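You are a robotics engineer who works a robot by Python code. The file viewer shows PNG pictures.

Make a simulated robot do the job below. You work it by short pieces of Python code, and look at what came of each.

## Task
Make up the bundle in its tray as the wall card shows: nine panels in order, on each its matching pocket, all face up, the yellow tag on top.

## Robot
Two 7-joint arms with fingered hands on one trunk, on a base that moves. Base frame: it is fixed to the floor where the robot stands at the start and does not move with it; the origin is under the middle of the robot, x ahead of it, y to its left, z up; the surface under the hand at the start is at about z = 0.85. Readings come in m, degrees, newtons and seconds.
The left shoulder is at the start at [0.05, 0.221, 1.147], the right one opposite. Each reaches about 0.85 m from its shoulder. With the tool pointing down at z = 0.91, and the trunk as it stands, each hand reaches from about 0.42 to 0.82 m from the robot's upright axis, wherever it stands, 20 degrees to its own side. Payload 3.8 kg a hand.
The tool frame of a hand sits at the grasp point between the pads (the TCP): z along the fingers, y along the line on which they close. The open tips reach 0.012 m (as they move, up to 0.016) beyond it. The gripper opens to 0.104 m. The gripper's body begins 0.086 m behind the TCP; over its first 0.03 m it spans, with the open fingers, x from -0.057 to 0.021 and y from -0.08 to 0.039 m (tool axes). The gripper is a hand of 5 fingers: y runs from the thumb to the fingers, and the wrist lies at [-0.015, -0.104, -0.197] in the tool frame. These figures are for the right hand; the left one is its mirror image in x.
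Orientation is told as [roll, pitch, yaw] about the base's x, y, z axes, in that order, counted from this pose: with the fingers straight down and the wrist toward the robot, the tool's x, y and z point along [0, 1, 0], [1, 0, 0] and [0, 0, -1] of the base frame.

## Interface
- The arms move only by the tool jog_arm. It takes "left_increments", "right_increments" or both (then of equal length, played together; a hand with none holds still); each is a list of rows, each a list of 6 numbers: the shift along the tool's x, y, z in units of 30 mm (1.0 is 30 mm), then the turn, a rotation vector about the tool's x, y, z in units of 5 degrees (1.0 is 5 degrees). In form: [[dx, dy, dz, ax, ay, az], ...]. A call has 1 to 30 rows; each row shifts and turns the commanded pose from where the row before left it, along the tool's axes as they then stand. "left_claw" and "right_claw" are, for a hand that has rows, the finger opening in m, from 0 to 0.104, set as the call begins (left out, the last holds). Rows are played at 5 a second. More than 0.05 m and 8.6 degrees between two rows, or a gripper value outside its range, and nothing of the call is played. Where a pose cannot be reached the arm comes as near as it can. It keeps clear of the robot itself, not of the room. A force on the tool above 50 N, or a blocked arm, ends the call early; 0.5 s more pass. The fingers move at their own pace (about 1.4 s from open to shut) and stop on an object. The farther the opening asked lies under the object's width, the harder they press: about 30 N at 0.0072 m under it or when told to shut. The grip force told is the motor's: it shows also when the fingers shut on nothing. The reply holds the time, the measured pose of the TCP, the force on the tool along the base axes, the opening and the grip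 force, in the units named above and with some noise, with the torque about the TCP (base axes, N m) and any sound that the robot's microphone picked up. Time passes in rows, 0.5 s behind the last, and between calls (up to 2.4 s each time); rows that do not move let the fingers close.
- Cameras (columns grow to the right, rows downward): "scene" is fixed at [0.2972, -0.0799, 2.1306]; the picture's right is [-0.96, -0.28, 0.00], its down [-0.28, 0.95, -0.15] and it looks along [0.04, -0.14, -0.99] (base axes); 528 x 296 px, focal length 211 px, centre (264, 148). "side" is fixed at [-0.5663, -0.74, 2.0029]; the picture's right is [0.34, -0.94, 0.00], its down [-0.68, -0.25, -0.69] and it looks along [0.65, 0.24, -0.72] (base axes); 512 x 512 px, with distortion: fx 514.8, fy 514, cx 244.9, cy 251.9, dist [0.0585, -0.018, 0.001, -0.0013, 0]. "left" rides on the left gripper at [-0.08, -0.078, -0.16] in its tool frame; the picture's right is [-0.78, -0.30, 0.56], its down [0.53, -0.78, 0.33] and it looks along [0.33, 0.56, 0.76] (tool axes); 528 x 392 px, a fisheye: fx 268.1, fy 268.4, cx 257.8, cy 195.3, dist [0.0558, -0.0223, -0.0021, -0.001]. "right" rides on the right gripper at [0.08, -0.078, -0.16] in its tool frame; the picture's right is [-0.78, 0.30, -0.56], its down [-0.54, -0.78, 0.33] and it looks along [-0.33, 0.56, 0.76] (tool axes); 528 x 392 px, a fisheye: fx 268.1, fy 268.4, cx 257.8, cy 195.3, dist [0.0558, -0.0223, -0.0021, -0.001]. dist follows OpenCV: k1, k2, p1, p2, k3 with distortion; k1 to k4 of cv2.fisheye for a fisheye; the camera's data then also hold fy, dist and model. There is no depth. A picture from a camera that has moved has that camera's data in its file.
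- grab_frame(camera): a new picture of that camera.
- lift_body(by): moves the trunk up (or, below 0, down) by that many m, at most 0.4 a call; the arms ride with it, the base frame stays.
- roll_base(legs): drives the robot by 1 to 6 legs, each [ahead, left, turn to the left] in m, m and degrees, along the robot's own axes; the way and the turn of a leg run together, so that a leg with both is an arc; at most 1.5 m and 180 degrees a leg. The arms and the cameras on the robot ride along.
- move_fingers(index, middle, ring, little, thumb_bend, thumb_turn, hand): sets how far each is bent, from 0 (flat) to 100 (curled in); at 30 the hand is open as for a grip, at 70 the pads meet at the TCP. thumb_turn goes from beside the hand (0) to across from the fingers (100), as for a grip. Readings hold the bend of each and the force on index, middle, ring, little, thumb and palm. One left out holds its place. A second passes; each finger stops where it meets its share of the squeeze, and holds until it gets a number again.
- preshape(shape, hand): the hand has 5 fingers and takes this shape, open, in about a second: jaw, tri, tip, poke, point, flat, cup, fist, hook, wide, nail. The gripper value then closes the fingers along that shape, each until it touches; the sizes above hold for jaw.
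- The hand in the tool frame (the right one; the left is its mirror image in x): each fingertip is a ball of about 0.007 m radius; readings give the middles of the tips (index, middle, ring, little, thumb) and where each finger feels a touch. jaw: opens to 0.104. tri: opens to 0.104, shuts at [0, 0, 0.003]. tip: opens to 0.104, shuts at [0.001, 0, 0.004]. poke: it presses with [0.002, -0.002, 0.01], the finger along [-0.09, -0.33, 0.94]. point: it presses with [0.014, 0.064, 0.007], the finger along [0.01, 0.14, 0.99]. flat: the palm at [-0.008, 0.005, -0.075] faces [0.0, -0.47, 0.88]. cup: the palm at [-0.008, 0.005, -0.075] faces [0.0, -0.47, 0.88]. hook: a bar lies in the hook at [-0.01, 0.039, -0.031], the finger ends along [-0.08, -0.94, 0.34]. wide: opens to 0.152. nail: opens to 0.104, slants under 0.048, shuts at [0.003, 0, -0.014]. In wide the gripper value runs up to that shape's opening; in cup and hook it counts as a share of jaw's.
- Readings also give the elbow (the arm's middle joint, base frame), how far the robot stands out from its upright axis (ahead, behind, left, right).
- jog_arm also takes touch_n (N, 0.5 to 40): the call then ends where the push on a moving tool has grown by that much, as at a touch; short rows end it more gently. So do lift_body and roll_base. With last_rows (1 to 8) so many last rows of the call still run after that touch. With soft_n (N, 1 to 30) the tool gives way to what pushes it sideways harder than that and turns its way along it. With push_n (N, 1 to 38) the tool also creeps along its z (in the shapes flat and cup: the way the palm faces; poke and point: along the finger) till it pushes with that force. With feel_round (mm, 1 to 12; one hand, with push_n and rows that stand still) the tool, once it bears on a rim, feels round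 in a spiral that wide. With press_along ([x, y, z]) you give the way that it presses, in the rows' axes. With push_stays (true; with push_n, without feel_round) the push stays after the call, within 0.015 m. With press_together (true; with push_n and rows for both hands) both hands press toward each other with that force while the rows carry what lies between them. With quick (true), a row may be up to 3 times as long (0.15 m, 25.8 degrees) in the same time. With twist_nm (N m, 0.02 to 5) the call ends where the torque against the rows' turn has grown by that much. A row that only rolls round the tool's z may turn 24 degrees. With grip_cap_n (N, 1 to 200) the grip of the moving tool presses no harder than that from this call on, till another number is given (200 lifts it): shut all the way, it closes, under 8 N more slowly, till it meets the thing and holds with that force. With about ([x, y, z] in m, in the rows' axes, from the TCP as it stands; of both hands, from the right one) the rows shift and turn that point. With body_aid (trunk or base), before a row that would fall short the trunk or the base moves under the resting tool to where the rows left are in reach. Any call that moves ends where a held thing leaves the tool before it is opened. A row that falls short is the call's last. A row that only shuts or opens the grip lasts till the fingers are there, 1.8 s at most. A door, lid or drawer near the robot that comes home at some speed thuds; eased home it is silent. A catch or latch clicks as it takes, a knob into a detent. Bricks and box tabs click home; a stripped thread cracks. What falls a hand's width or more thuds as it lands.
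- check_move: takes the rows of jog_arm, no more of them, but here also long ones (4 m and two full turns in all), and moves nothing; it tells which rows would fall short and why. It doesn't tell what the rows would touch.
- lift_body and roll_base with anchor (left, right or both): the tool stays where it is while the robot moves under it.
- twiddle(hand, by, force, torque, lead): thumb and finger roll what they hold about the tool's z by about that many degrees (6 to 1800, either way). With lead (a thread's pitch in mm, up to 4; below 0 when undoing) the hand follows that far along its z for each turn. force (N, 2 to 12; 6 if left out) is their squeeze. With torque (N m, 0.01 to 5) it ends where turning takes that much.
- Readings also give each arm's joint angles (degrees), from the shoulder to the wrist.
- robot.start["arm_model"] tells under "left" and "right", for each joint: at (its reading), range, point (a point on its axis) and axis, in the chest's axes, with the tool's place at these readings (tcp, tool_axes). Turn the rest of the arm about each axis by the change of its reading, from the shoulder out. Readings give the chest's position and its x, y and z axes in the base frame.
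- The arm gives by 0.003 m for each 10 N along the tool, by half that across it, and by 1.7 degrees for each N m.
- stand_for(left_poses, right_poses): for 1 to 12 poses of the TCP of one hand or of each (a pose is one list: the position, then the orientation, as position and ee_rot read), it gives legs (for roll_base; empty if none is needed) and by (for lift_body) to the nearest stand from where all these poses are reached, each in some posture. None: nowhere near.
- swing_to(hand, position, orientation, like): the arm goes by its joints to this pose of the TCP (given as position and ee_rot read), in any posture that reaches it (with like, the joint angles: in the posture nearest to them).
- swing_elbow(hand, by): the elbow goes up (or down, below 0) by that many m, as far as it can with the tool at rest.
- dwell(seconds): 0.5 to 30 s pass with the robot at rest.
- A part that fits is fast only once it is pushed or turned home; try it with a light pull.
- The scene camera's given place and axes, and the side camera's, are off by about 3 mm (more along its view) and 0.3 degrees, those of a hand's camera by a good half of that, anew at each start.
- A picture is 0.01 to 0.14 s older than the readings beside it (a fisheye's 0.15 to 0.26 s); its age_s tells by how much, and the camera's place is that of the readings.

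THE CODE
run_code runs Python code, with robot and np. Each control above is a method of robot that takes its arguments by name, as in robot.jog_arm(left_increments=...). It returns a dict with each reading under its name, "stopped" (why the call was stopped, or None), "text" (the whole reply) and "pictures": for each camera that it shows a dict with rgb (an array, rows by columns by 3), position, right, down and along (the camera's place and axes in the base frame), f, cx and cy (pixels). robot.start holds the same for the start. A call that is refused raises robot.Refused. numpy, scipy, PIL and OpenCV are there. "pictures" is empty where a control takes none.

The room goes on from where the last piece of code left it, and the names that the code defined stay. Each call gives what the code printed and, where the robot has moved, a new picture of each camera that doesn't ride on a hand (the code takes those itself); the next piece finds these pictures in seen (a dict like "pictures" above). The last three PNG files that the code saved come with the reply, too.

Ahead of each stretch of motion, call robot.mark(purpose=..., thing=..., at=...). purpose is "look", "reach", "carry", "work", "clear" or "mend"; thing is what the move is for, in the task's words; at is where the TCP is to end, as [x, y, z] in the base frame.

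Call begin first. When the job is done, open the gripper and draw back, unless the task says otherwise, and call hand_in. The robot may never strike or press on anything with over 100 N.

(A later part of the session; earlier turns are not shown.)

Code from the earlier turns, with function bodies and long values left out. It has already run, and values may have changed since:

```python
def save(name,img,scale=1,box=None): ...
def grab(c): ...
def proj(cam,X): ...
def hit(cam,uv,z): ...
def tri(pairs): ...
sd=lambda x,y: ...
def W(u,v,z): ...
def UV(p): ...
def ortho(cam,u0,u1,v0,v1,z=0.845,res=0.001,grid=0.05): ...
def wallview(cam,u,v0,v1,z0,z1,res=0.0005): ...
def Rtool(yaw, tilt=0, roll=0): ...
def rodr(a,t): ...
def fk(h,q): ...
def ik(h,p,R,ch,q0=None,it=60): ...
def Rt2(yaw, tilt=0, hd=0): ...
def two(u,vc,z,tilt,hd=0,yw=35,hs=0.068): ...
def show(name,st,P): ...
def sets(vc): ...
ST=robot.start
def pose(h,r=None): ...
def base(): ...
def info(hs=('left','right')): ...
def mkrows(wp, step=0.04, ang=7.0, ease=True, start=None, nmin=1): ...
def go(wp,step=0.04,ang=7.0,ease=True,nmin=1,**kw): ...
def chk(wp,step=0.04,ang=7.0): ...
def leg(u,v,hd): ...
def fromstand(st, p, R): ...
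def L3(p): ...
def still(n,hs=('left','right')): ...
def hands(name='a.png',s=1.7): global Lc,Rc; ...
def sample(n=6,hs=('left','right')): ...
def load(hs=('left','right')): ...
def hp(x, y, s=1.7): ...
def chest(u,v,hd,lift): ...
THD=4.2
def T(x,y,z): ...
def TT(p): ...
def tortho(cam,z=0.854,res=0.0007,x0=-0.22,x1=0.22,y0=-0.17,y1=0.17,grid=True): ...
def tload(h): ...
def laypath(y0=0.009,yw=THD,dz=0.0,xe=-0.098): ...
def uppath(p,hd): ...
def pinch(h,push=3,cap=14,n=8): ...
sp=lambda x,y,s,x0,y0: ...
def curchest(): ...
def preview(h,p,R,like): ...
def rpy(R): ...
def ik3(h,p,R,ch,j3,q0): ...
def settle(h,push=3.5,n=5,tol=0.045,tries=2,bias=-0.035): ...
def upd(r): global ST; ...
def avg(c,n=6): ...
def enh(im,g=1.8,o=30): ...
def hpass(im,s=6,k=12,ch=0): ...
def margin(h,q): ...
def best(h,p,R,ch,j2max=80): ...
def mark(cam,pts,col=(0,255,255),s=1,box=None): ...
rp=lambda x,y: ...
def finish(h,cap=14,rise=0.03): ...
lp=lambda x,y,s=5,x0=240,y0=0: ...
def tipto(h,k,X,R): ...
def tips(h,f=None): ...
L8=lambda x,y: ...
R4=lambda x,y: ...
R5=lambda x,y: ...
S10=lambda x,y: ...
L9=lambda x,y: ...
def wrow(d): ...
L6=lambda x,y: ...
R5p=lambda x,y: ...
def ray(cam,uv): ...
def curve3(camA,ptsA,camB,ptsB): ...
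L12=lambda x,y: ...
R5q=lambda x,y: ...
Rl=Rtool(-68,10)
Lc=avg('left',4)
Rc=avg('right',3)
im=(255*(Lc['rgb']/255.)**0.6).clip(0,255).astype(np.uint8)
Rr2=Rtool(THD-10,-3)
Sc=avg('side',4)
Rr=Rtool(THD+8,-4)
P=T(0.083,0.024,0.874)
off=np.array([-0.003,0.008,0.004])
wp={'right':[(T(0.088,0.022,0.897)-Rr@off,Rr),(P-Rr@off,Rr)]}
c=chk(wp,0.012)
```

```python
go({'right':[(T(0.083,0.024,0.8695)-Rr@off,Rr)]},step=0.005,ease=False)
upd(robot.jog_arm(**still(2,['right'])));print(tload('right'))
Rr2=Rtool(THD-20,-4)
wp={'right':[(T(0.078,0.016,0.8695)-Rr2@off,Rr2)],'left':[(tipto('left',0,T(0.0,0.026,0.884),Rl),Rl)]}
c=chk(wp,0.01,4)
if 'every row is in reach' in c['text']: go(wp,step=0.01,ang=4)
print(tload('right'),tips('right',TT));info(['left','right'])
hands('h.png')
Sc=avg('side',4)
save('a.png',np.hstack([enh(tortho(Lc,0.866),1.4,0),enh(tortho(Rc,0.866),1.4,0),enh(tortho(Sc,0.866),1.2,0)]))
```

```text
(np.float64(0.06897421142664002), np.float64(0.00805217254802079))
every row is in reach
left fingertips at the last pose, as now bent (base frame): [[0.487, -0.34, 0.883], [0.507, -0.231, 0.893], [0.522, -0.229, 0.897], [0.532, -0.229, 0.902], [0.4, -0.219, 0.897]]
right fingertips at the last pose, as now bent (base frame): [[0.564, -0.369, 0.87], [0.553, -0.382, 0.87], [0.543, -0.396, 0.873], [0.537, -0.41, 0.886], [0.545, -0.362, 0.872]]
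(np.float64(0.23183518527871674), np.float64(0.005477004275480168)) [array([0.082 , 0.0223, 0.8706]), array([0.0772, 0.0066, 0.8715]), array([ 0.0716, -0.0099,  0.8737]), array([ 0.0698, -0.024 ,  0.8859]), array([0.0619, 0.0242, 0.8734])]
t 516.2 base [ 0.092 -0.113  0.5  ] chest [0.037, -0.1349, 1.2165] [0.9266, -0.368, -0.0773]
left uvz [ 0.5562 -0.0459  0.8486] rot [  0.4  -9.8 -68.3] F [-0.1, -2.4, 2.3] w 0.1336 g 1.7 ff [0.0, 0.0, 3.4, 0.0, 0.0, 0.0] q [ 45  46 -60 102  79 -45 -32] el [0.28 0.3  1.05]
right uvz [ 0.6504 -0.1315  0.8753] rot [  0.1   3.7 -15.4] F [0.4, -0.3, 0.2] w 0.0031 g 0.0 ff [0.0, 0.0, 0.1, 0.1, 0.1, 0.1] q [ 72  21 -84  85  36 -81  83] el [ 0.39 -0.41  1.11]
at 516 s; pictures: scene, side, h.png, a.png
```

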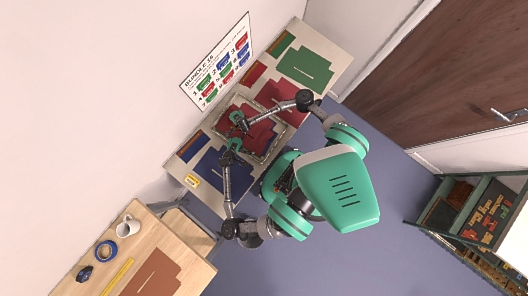

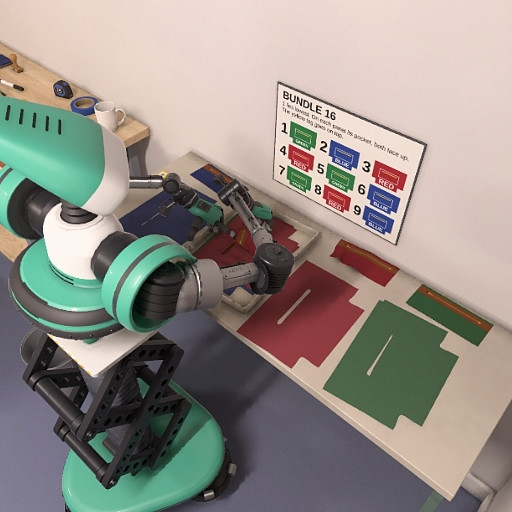

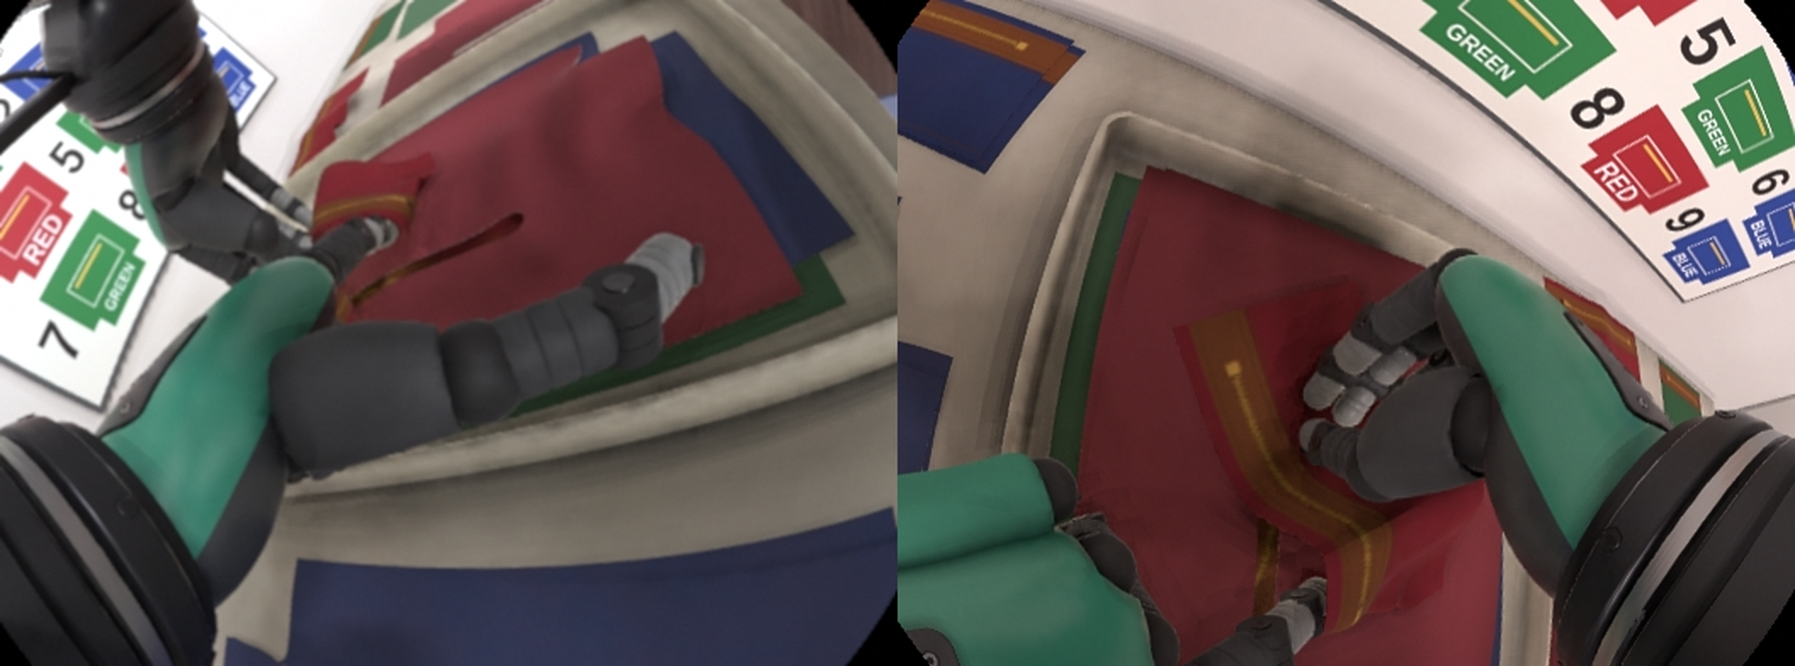

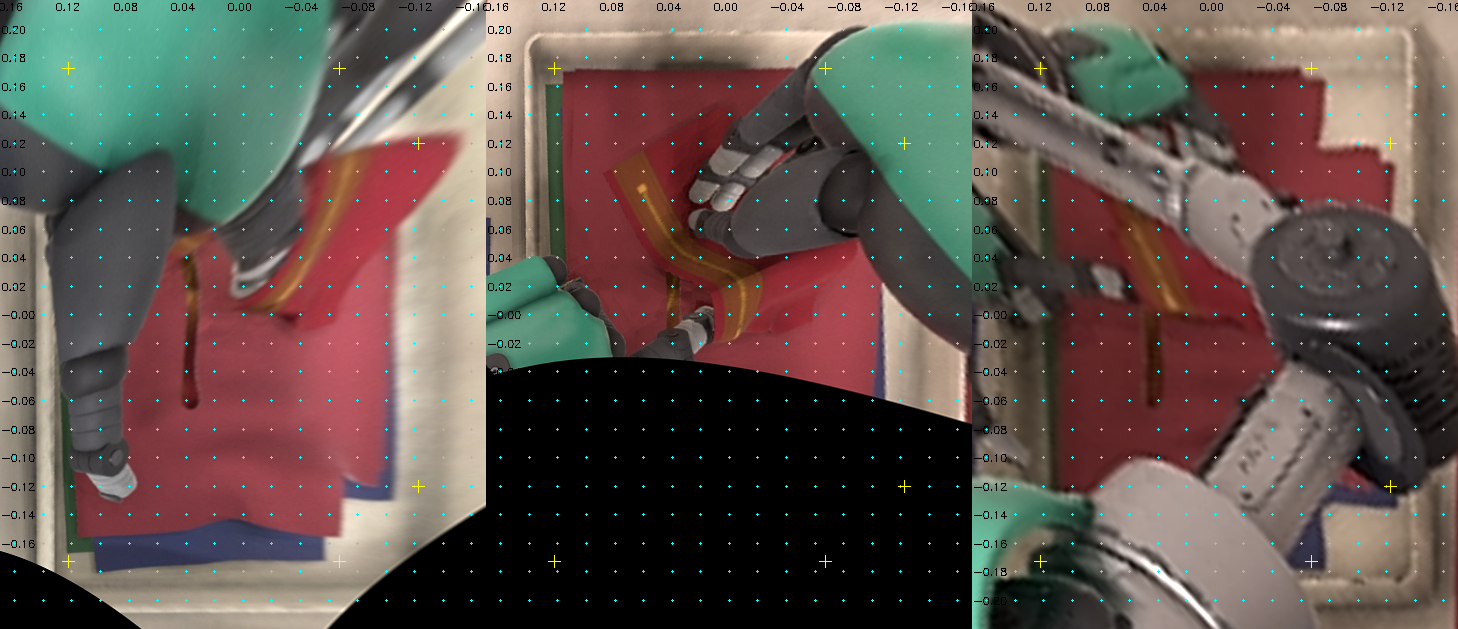

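```python
Rl=Rtool(-70,5);Rr=Rtool(THD+10,-4)
wp={'right':[(T(0.082,0.021,0.874)-Rr@off,Rr)],'left':[(tipto('left',0,T(0.014,0.032,0.886),Rl),Rl)]}
go(wp,step=0.01,ang=7)
go({'right':[(T(0.082,0.021,0.8665)-Rr@off,Rr)]},step=0.004,ease=False)
upd(robot.jog_arm(**still(3,['right'])));print(tload('right'),tips('right',TT)[:2]);info(['left'])
```

```text
(np.float64(2.3146334150669796), np.float64(-0.039601555042851684)) [array([0.0815, 0.0284, 0.8657]), array([0.0849, 0.0124, 0.8666])]
t 519.5 base [ 0.092 -0.113  0.5  ] chest [0.0356, -0.1343, 1.2161] [0.9267, -0.3679, -0.0763]
left uvz [ 0.5716 -0.0351  0.8539] rot [ -0.6  -5.2 -69.5] F [-0.4, 0.4, -0.1] w 0.1336 g 0.0 ff [0.1, 0.0, 0.1, 0.0, 0.0, 0.0] q [ 49  44 -60  97  80 -52 -33] el [0.29 0.3  1.06]
at 519 s; pictures: scene, side
```

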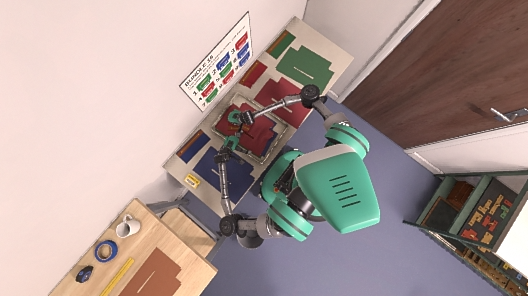

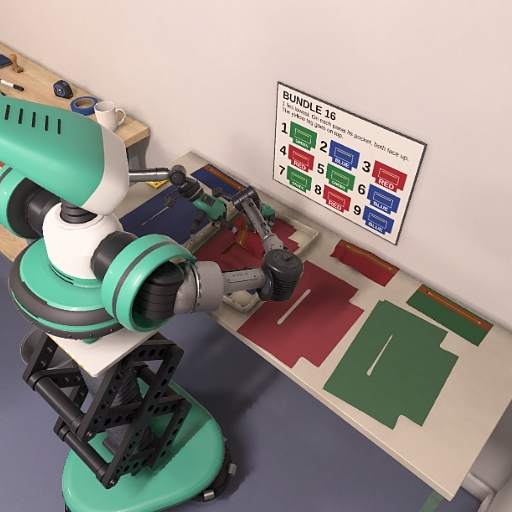

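```python
Rr2=Rtool(THD-6,-4)
go({'right':[(T(0.081,0.019,0.8672)-Rr2@off,Rr2)]},step=0.01,ang=4,ease=False)
print(tload('right'),tips('right',TT)[:2])
hands('h.png')
Sc=avg('side',4)
save('a.png',np.hstack([enh(tortho(Lc,0.866),1.4,0),enh(tortho(Rc,0.866),1.4,0),enh(tortho(Sc,0.866),1.2,0)]))
```

```text
(np.float64(-0.17636130756550464), np.float64(0.053808512195384746)) [array([0.0828, 0.0268, 0.867 ]), array([0.0815, 0.0109, 0.8681])]
at 521 s; pictures: scene, side, h.png, a.png
```

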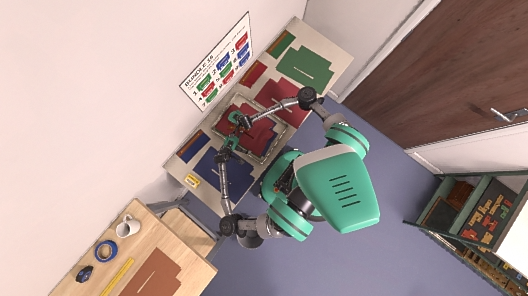

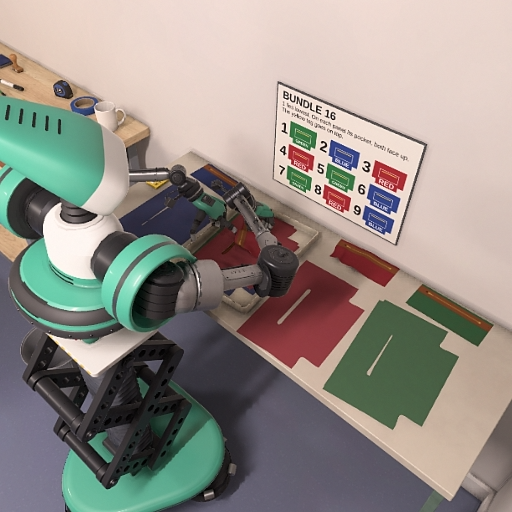

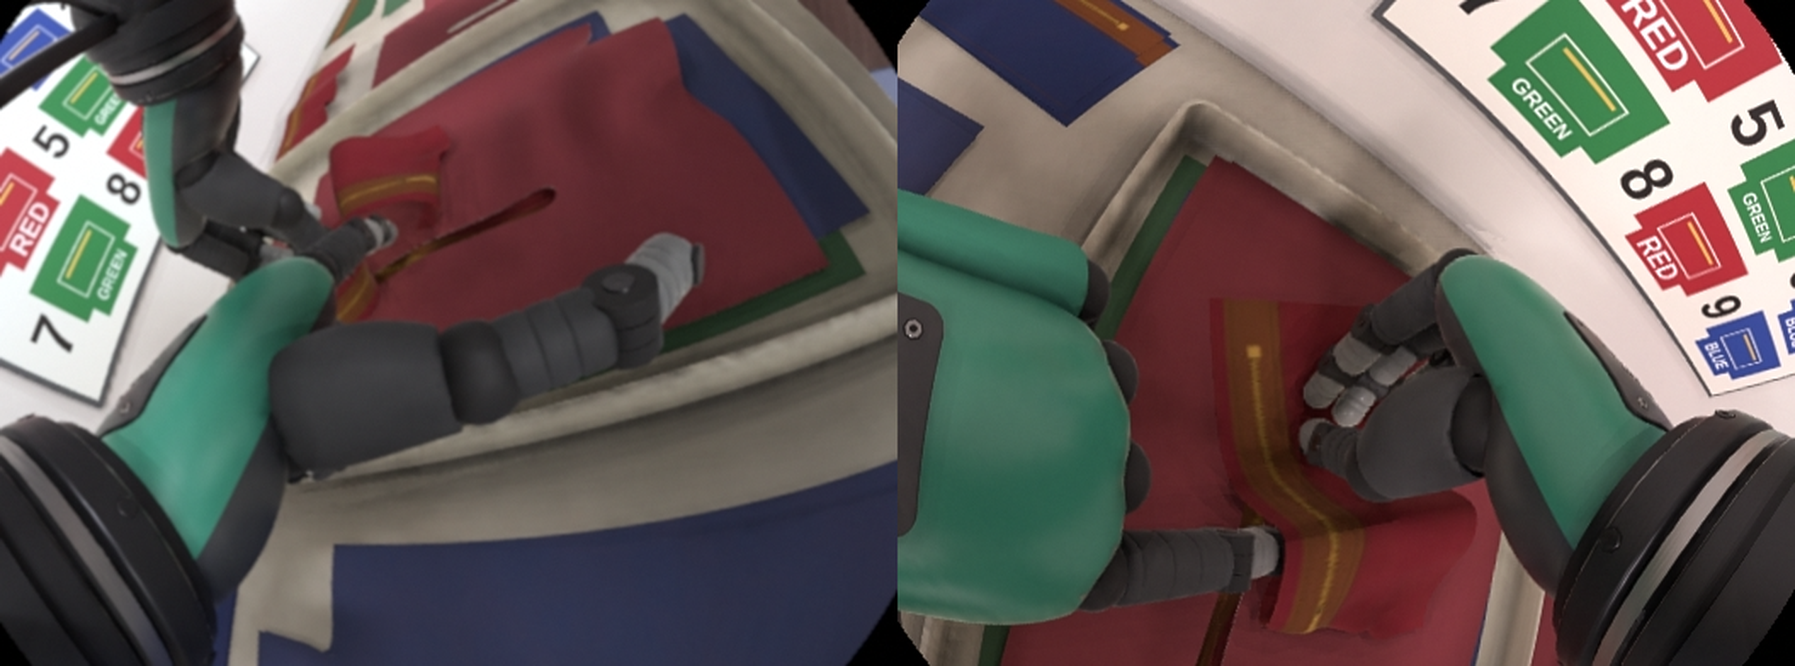

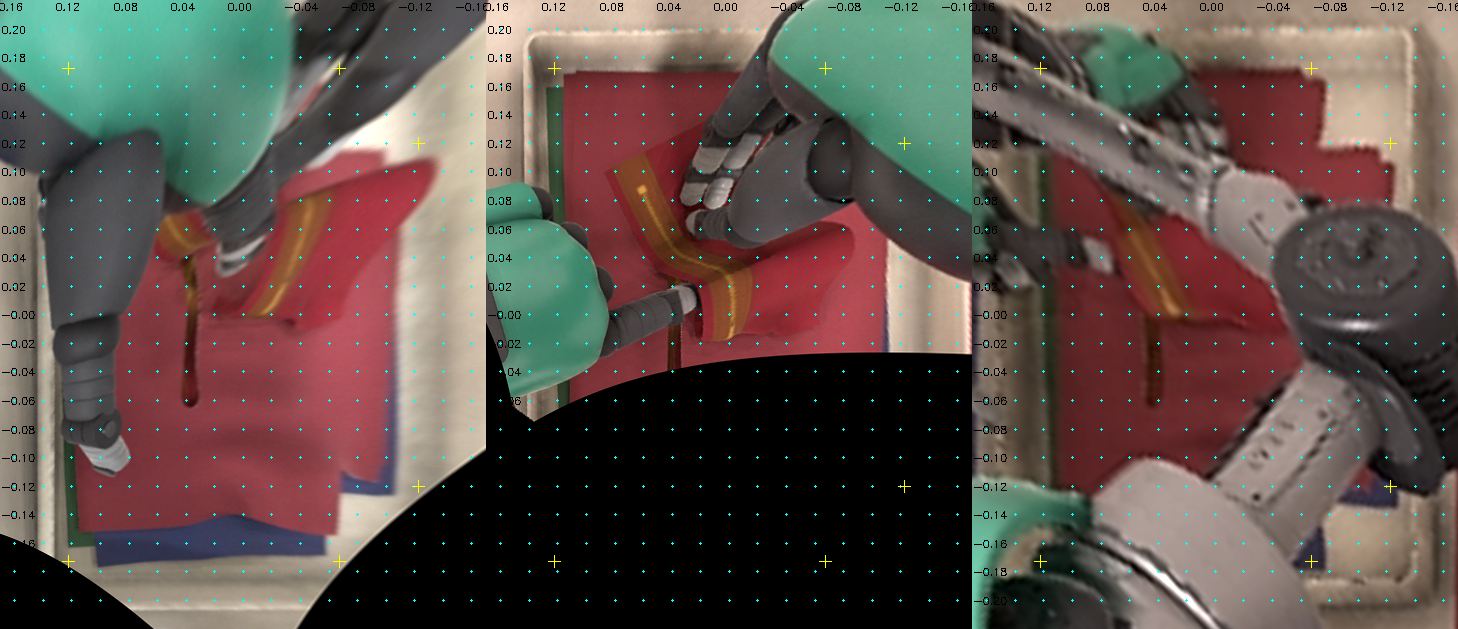

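```python
Lc=avg('left',5);Rc=avg('right',4)
im=(255*(Lc['rgb']/255.)**0.6).clip(0,255).astype(np.uint8)
save('l.png',im,9,(170,60,290,180))
im=(255*(Rc['rgb']/255.)**0.6).clip(0,255).astype(np.uint8)
save('r.png',im,5,(160,160,370,392))
for nm,prs in [('left top',[hp(345,213),hp(1290,545)]),('right top',[hp(335,140),hp(1475,510)]),('right near corner',[hp(445,127),hp(1425,635)]),('zip end',[hp(432,180),hp(1320,628)])]:
    p,e=tri(prs);print(nm,np.round(TT(p),3),np.round(e,1).tolist())
```

```text
left top [0.016 0.043 0.914] [[-0.4, 1.6], [1.5, 2.0]]
right top [ 0.048 -0.044  0.906] [[-0.5, 3.3], [3.2, 3.5]]
right near corner [-0.009 -0.063  0.867] [[0.1, -2.2], [-2.1, -1.9]]
zip end [-0.01   0.008  0.883] [[0.2, -1.4], [-1.3, -1.4]]
at 521 s; pictures: l.png, r.png
```

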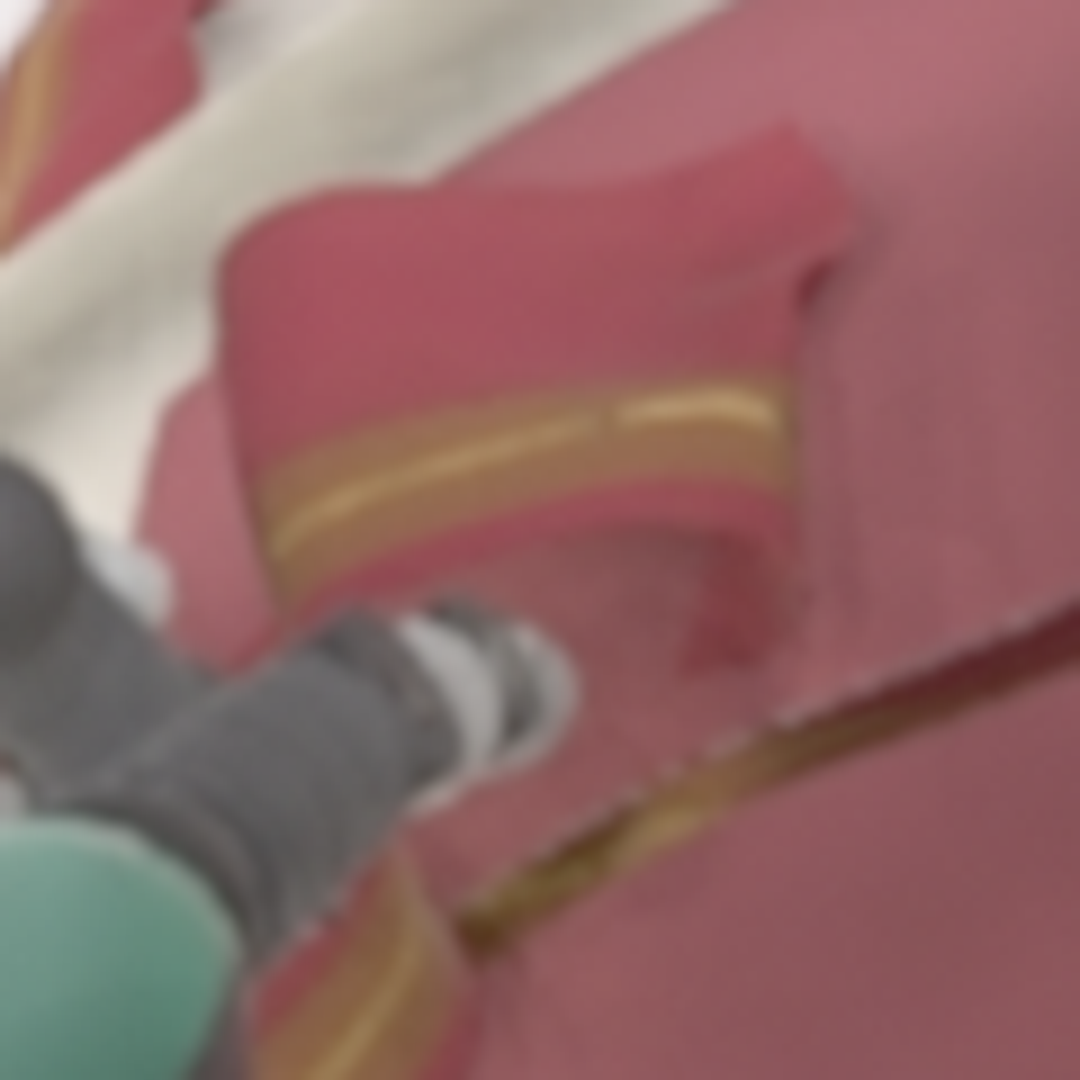

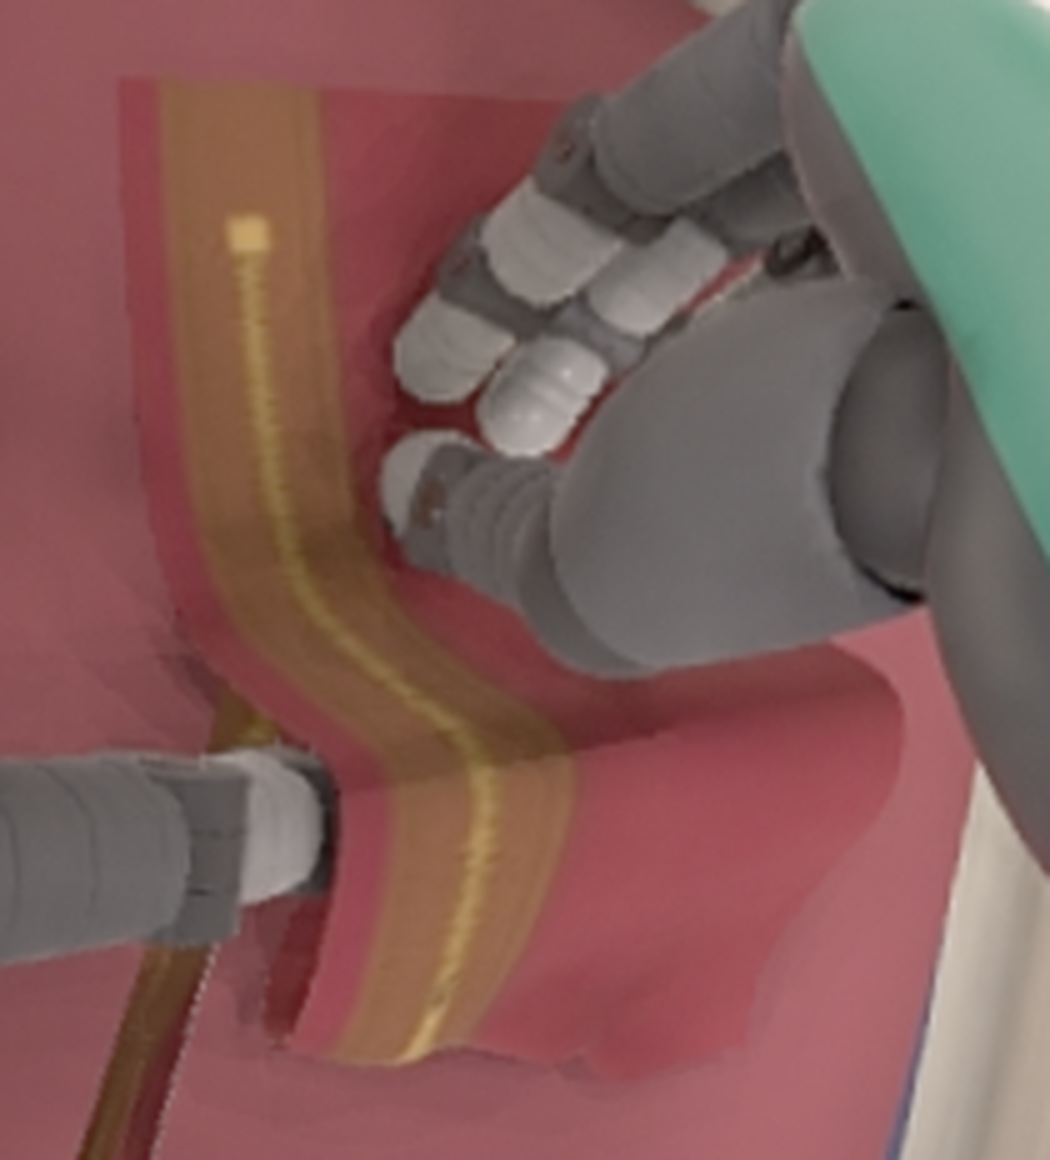

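```python
robot.mark(purpose='mend',thing='red pocket, turning it square',at=[float(x) for x in T(0.014,0.002,0.893)])
Ra=Rtool(THD+18,0)
wp={'right':[(T(0.085,0.012,0.905),Rtool(THD,-3)),(T(0.068,0.003,0.935),Rtool(THD+10,0)),(T(0.04,-0.005,0.928),Ra)],
    'left':[(pose('left')[0],Rl)]*2+[(tipto('left',0,T(0.017,0.036,0.887),Rl),Rl)]}
c=chk(wp,0.02)
go({'right':[wp['right'][0]]},step=0.015)
go({h:w[1:] for h,w in wp.items()},step=0.015,right_claw=0.06)
go({'right':[(T(0.033,-0.006,0.893),Ra)]},step=0.012)
info(['left','right'])
hands('h.png')
```

```text
every row is in reach
left fingertips at the last pose, as now bent (base frame): [[0.506, -0.336, 0.888], [0.53, -0.23, 0.907], [0.545, -0.228, 0.912], [0.555, -0.229, 0.917], [0.423, -0.214, 0.912]]
right fingertips at the last pose, as now bent (base frame): [[0.523, -0.377, 0.924], [0.523, -0.393, 0.924], [0.523, -0.41, 0.927], [0.526, -0.425, 0.94], [0.504, -0.382, 0.925]]
t 525.5 base [ 0.092 -0.113  0.5  ] chest [0.0366, -0.1345, 1.2169] [0.9267, -0.3679, -0.0759]
left uvz [ 0.5748 -0.0302  0.86  ] rot [  0.1  -5.  -69.9] F [0.4, 0.0, 0.3] w 0.1336 g 0.0 ff [0.1, 0.0, 0.0, 0.1, 0.0, 0.0] q [ 50  44 -60  97  81 -53 -34] el [0.29 0.3  1.07]
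right uvz [ 0.6144 -0.1613  0.8927] rot [-0.3  0.  22.3] F [-0.2, -0.6, 0.4] w 0.0591 g 0.0 ff [0.0, 0.0, 0.0, 0.0, 0.0, 0.0] q [ 72  40 -84 104  44 -59  50] el [ 0.36 -0.5   1.12]
at 526 s; pictures: scene, side, h.png
```

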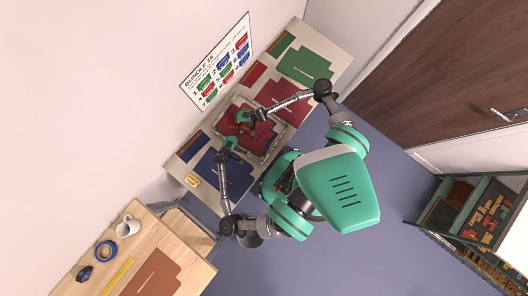

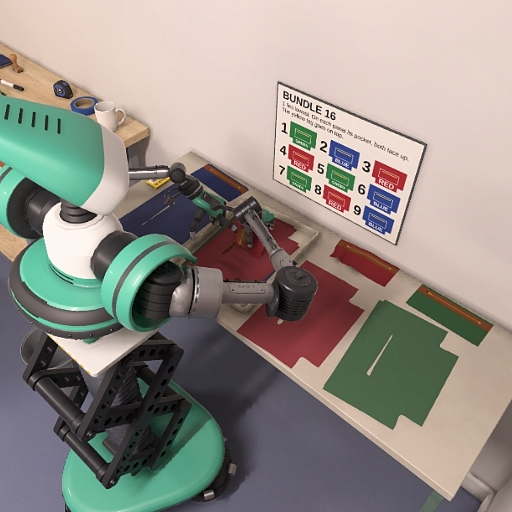

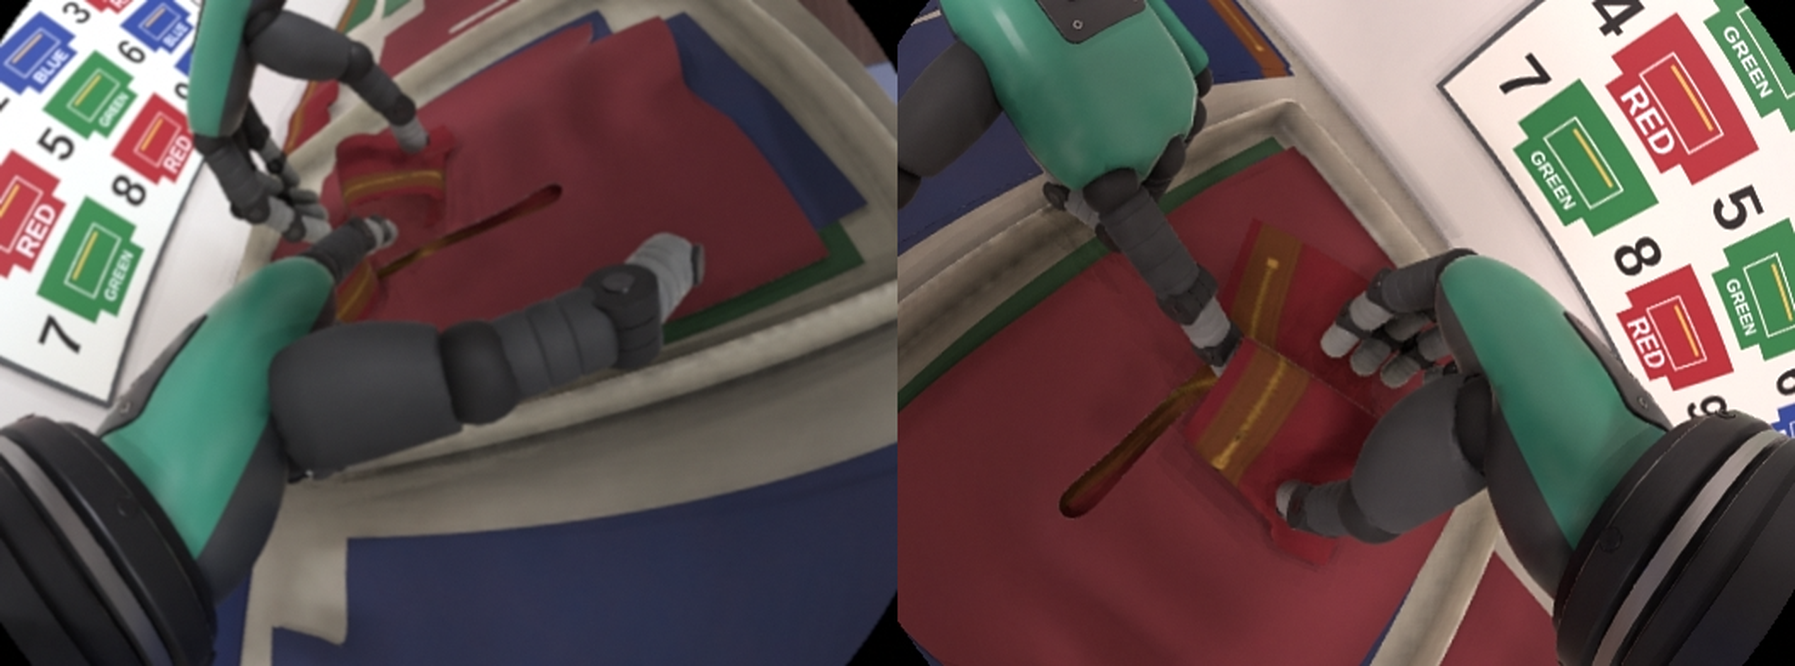

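```python
upd(robot.jog_arm(**still(1,['right']),right_claw=0.0,grip_cap_n=4))
for k in range(3):
    if ST['right_grasp_force']>2: break
    upd(robot.jog_arm(**still(1,['right'])))
print(ST['right_gripper_width'],ST['right_grasp_force'])
Rb=Rtool(THD-8,0)
wp={'right':[(T(0.026,-0.002,0.903),Rtool(THD+6,0)),(T(0.016,0.003,0.897),Rb)],'left':[(tipto('left',0,T(0.013,0.04,0.892),Rl),Rl),(tipto('left',0,T(0.010,0.04,0.888),Rl),Rl)]}
go(wp,step=0.01,ang=5)
info(['left','right'])
hands('h.png')
Sc=avg('side',4)
save('a.png',np.hstack([enh(tortho(Lc,0.866),1.4,0),enh(tortho(Rc,0.866),1.4,0),enh(tortho(Sc,0.866),1.2,0)]))
```

```text
0.0002 4.3
t 530.2 base [ 0.092 -0.113  0.5  ] chest [0.0379, -0.1345, 1.2159] [0.9266, -0.3679, -0.0773]
left uvz [ 0.5664 -0.0276  0.8572] rot [  0.   -5.  -70.4] F [-0.1, -0.1, 0.0] w 0.1336 g 0.0 ff [0.0, 0.0, 0.1, 0.0, 0.0, 0.1] q [ 49  45 -60  98  81 -52 -34] el [0.29 0.3  1.07]
right uvz [ 0.5954 -0.1532  0.8975] rot [ 0.3  0.2 -3.7] F [0.0, -0.1, -0.7] w 0.0002 g 4.1 ff [0.0, 0.0, 0.0, 0.1, 0.0, 0.0] q [ 71  34 -84 107  33 -81  80] el [ 0.37 -0.46  1.11]
at 530 s; pictures: scene, side, h.png, a.png
```

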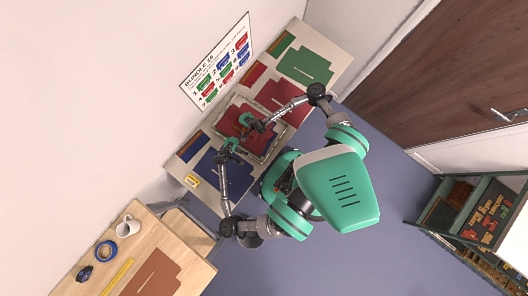

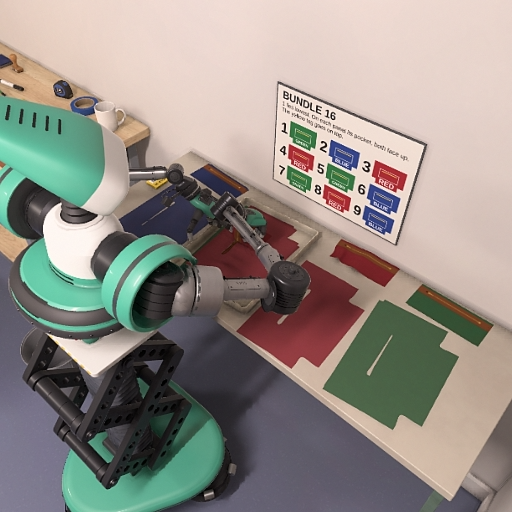

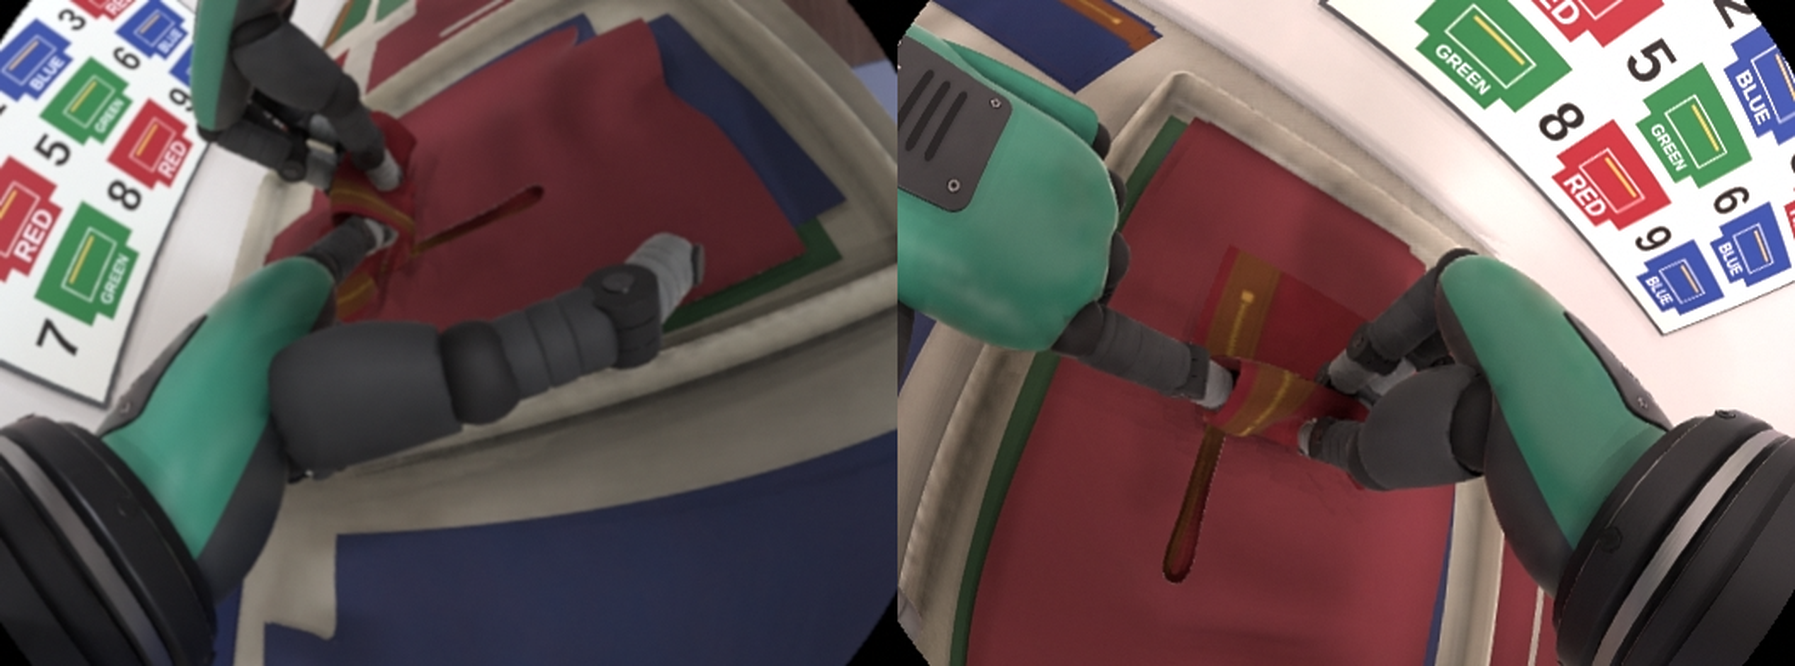

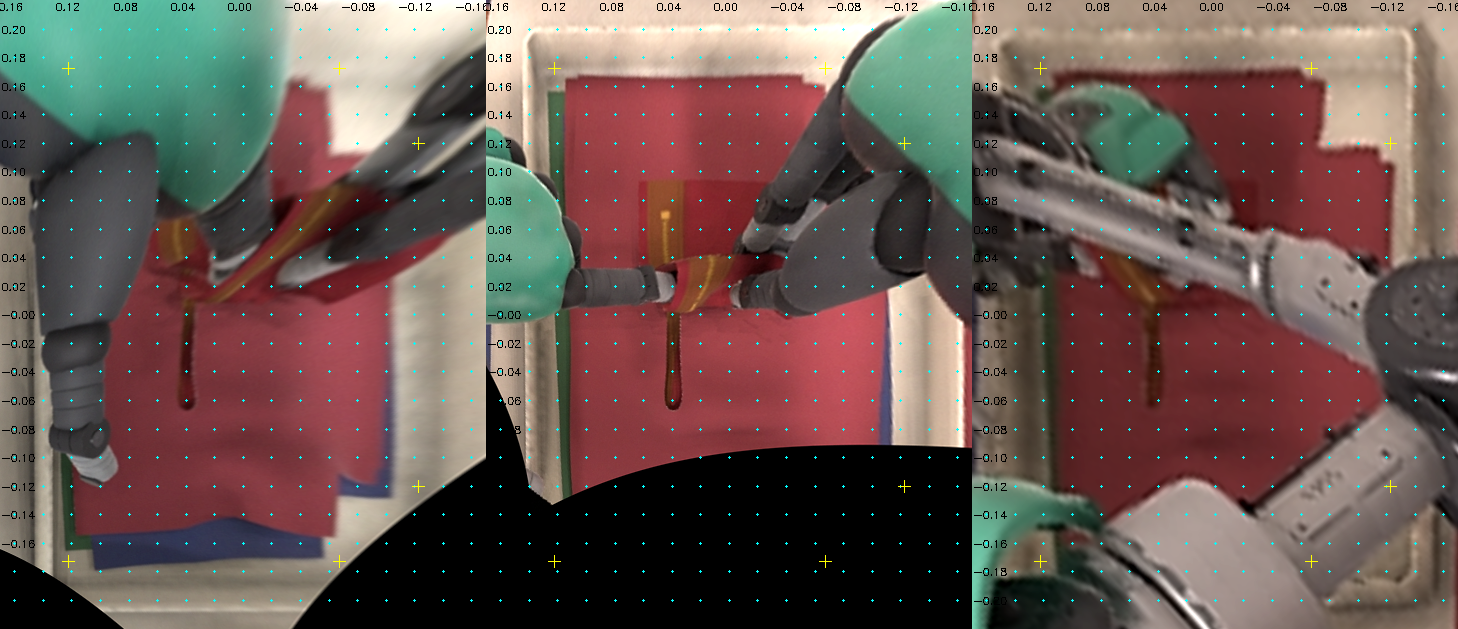

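```python
robot.mark(purpose='mend',thing='red pocket, pinning its far half',at=[float(x) for x in T(0.075,0.02,0.872)])
wp={'right':[(T(0.022,-0.001,0.895),Rb),(T(0.03,-0.004,0.91),Rb),(T(0.05,-0.002,0.932),Rb)],
    'left':[(tipto('left',0,T(0.010,0.036,0.887),Rl),Rl),(tipto('left',0,T(0.009,0.028,0.886),Rl),Rl),(tipto('left',0,T(0.008,0.014,0.884),Rl),Rl)]}
go(wp,step=0.008,right_claw=0.04)
info(['left','right'])
hands('h.png')
Sc=avg('side',4)
save('a.png',np.hstack([enh(tortho(Lc,0.866),1.4,0),enh(tortho(Rc,0.866),1.4,0),enh(tortho(Sc,0.866),1.2,0)]))
```

```text
t 532.3 base [ 0.092 -0.113  0.5  ] chest [0.0364, -0.1334, 1.2163] [0.9267, -0.3679, -0.0762]
left uvz [ 0.5685 -0.0537  0.8555] rot [ -0.1  -5.  -69.8] F [0.8, 0.2, 0.2] w 0.1336 g 0.1 ff [0.0, 0.0, 0.0, 0.0, 0.0, 0.1] q [ 50  42 -61  98  77 -52 -30] el [0.3  0.29 1.06]
right uvz [ 0.6303 -0.1551  0.9325] rot [-0.2 -0.2 -3.6] F [0.1, 0.4, 0.0] w 0.0406 g 0.0 ff [0.0, 0.0, 0.0, 0.1, 0.0, 0.1] q [ 75  32 -81 101  38 -81  75] el [ 0.38 -0.46  1.13]
at 532 s; pictures: scene, side, h.png, a.png
```

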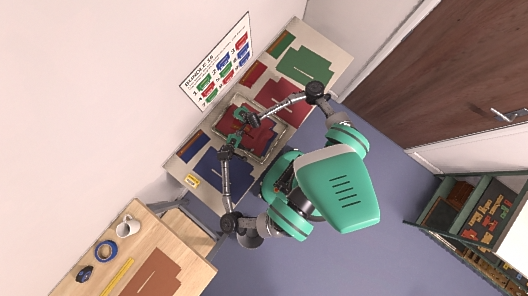

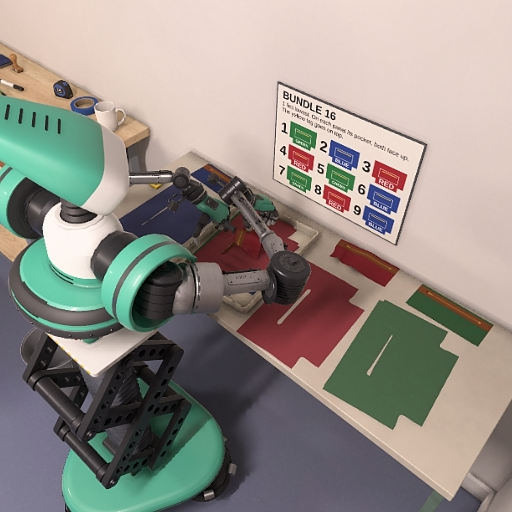

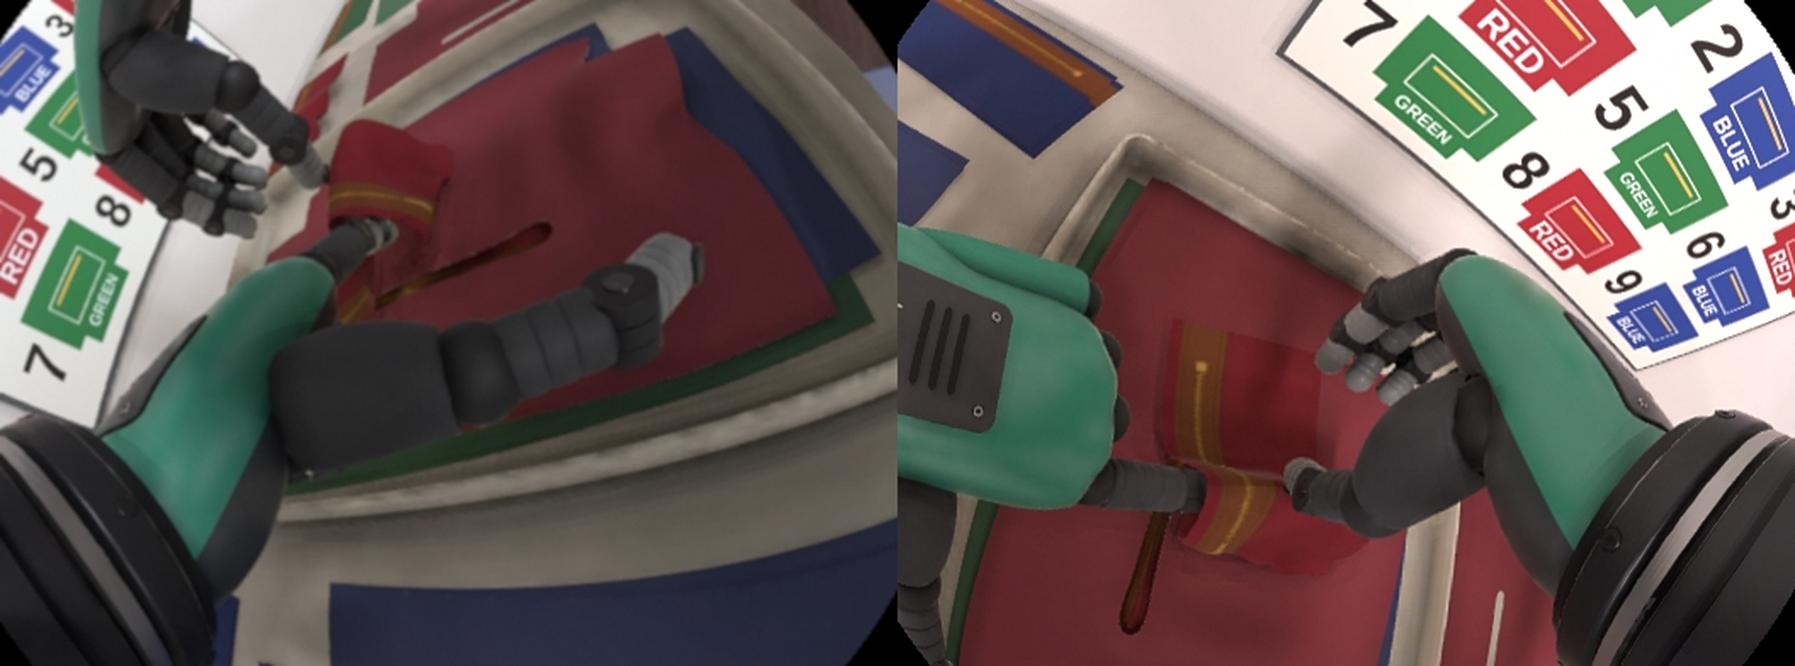

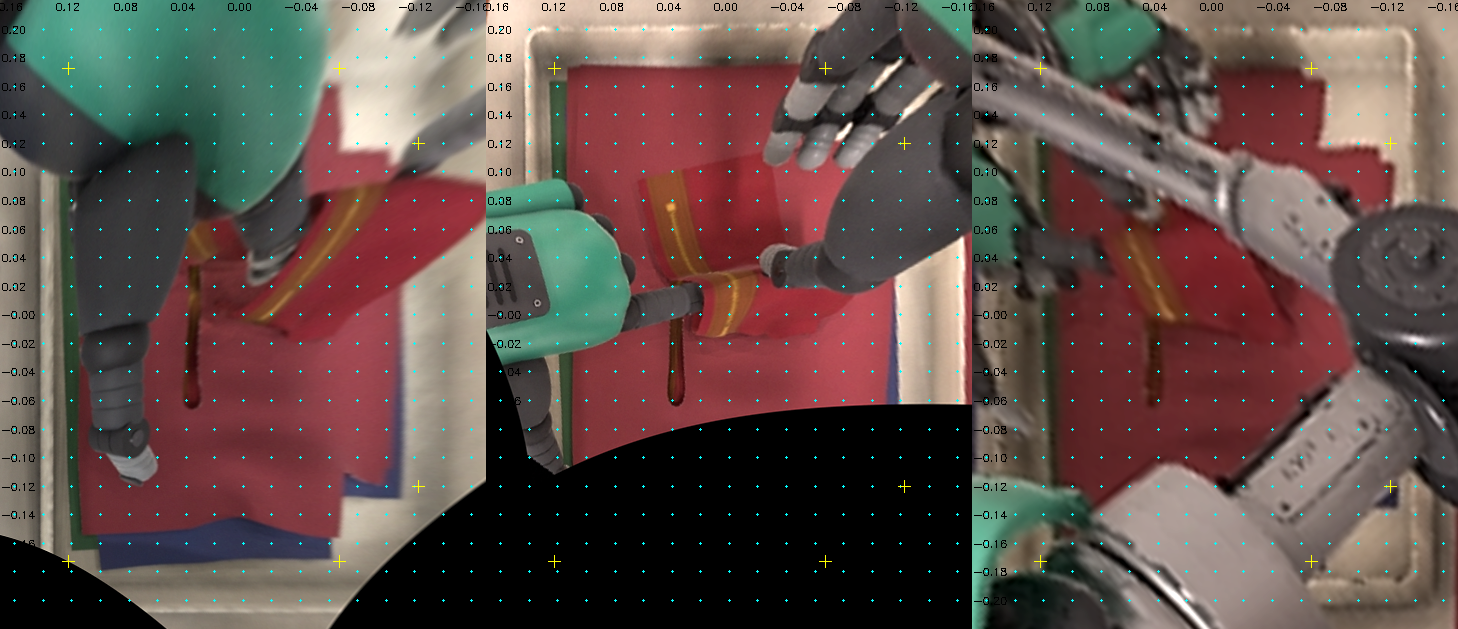

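```python
Rr=Rtool(THD-2,-5)
go({'right':[(T(0.072,0.004,0.925)-Rr@off,Rr),(T(0.072,0.006,0.885)-Rr@off,Rr)]},step=0.012,right_claw=0.006)
go({'right':[(T(0.072,0.006,0.8672)-Rr@off,Rr)]},step=0.008)
upd(robot.jog_arm(**still(2,['right'])));print(tload('right'),tips('right',TT)[:2])
robot.mark(purpose='mend',thing='red pocket, drawing its near half flat',at=[float(x) for x in tipto('left',0,T(-0.045,0.022,0.88),Rl)])
Rl2=Rtool(-72,3)
go({'left':[(tipto('left',0,T(-0.015,0.016,0.881),Rl2),Rl2),(tipto('left',0,T(-0.045,0.022,0.88),Rl2),Rl2)]},step=0.01)
info(['left','right'])
hands('h.png')
Sc=avg('side',4)
save('a.png',np.hstack([enh(tortho(Lc,0.866),1.4,0),enh(tortho(Rc,0.866),1.4,0),enh(tortho(Sc,0.866),1.2,0)]))
```

```text
(np.float64(0.7690115068825768), np.float64(-0.012678640552986616)) [array([0.0745, 0.0155, 0.8674]), array([ 0.0745, -0.0026,  0.8671])]
t 537.6 base [ 0.092 -0.113  0.5  ] chest [0.0368, -0.1338, 1.2166] [0.9267, -0.3679, -0.0766]
left uvz [ 0.5167 -0.0482  0.8549] rot [  0.5  -3.  -71.8] F [0.4, -0.2, 0.3] w 0.1336 g 0.1 ff [0.0, 0.0, 0.1, 0.0, 0.0, 0.0] q [ 46  48 -62 109  73 -52 -24] el [0.28 0.31 1.06]
right uvz [ 0.6446 -0.1421  0.8718] rot [-0.3  4.7  2. ] F [1.0, 0.4, 0.6] w 0.0062 g 0.1 ff [0.1, 0.0, 0.1, 0.0, 0.0, 0.0] q [ 72  27 -83  90  40 -71  66] el [ 0.38 -0.44  1.11]
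at 538 s; pictures: scene, side, h.png, a.png
```

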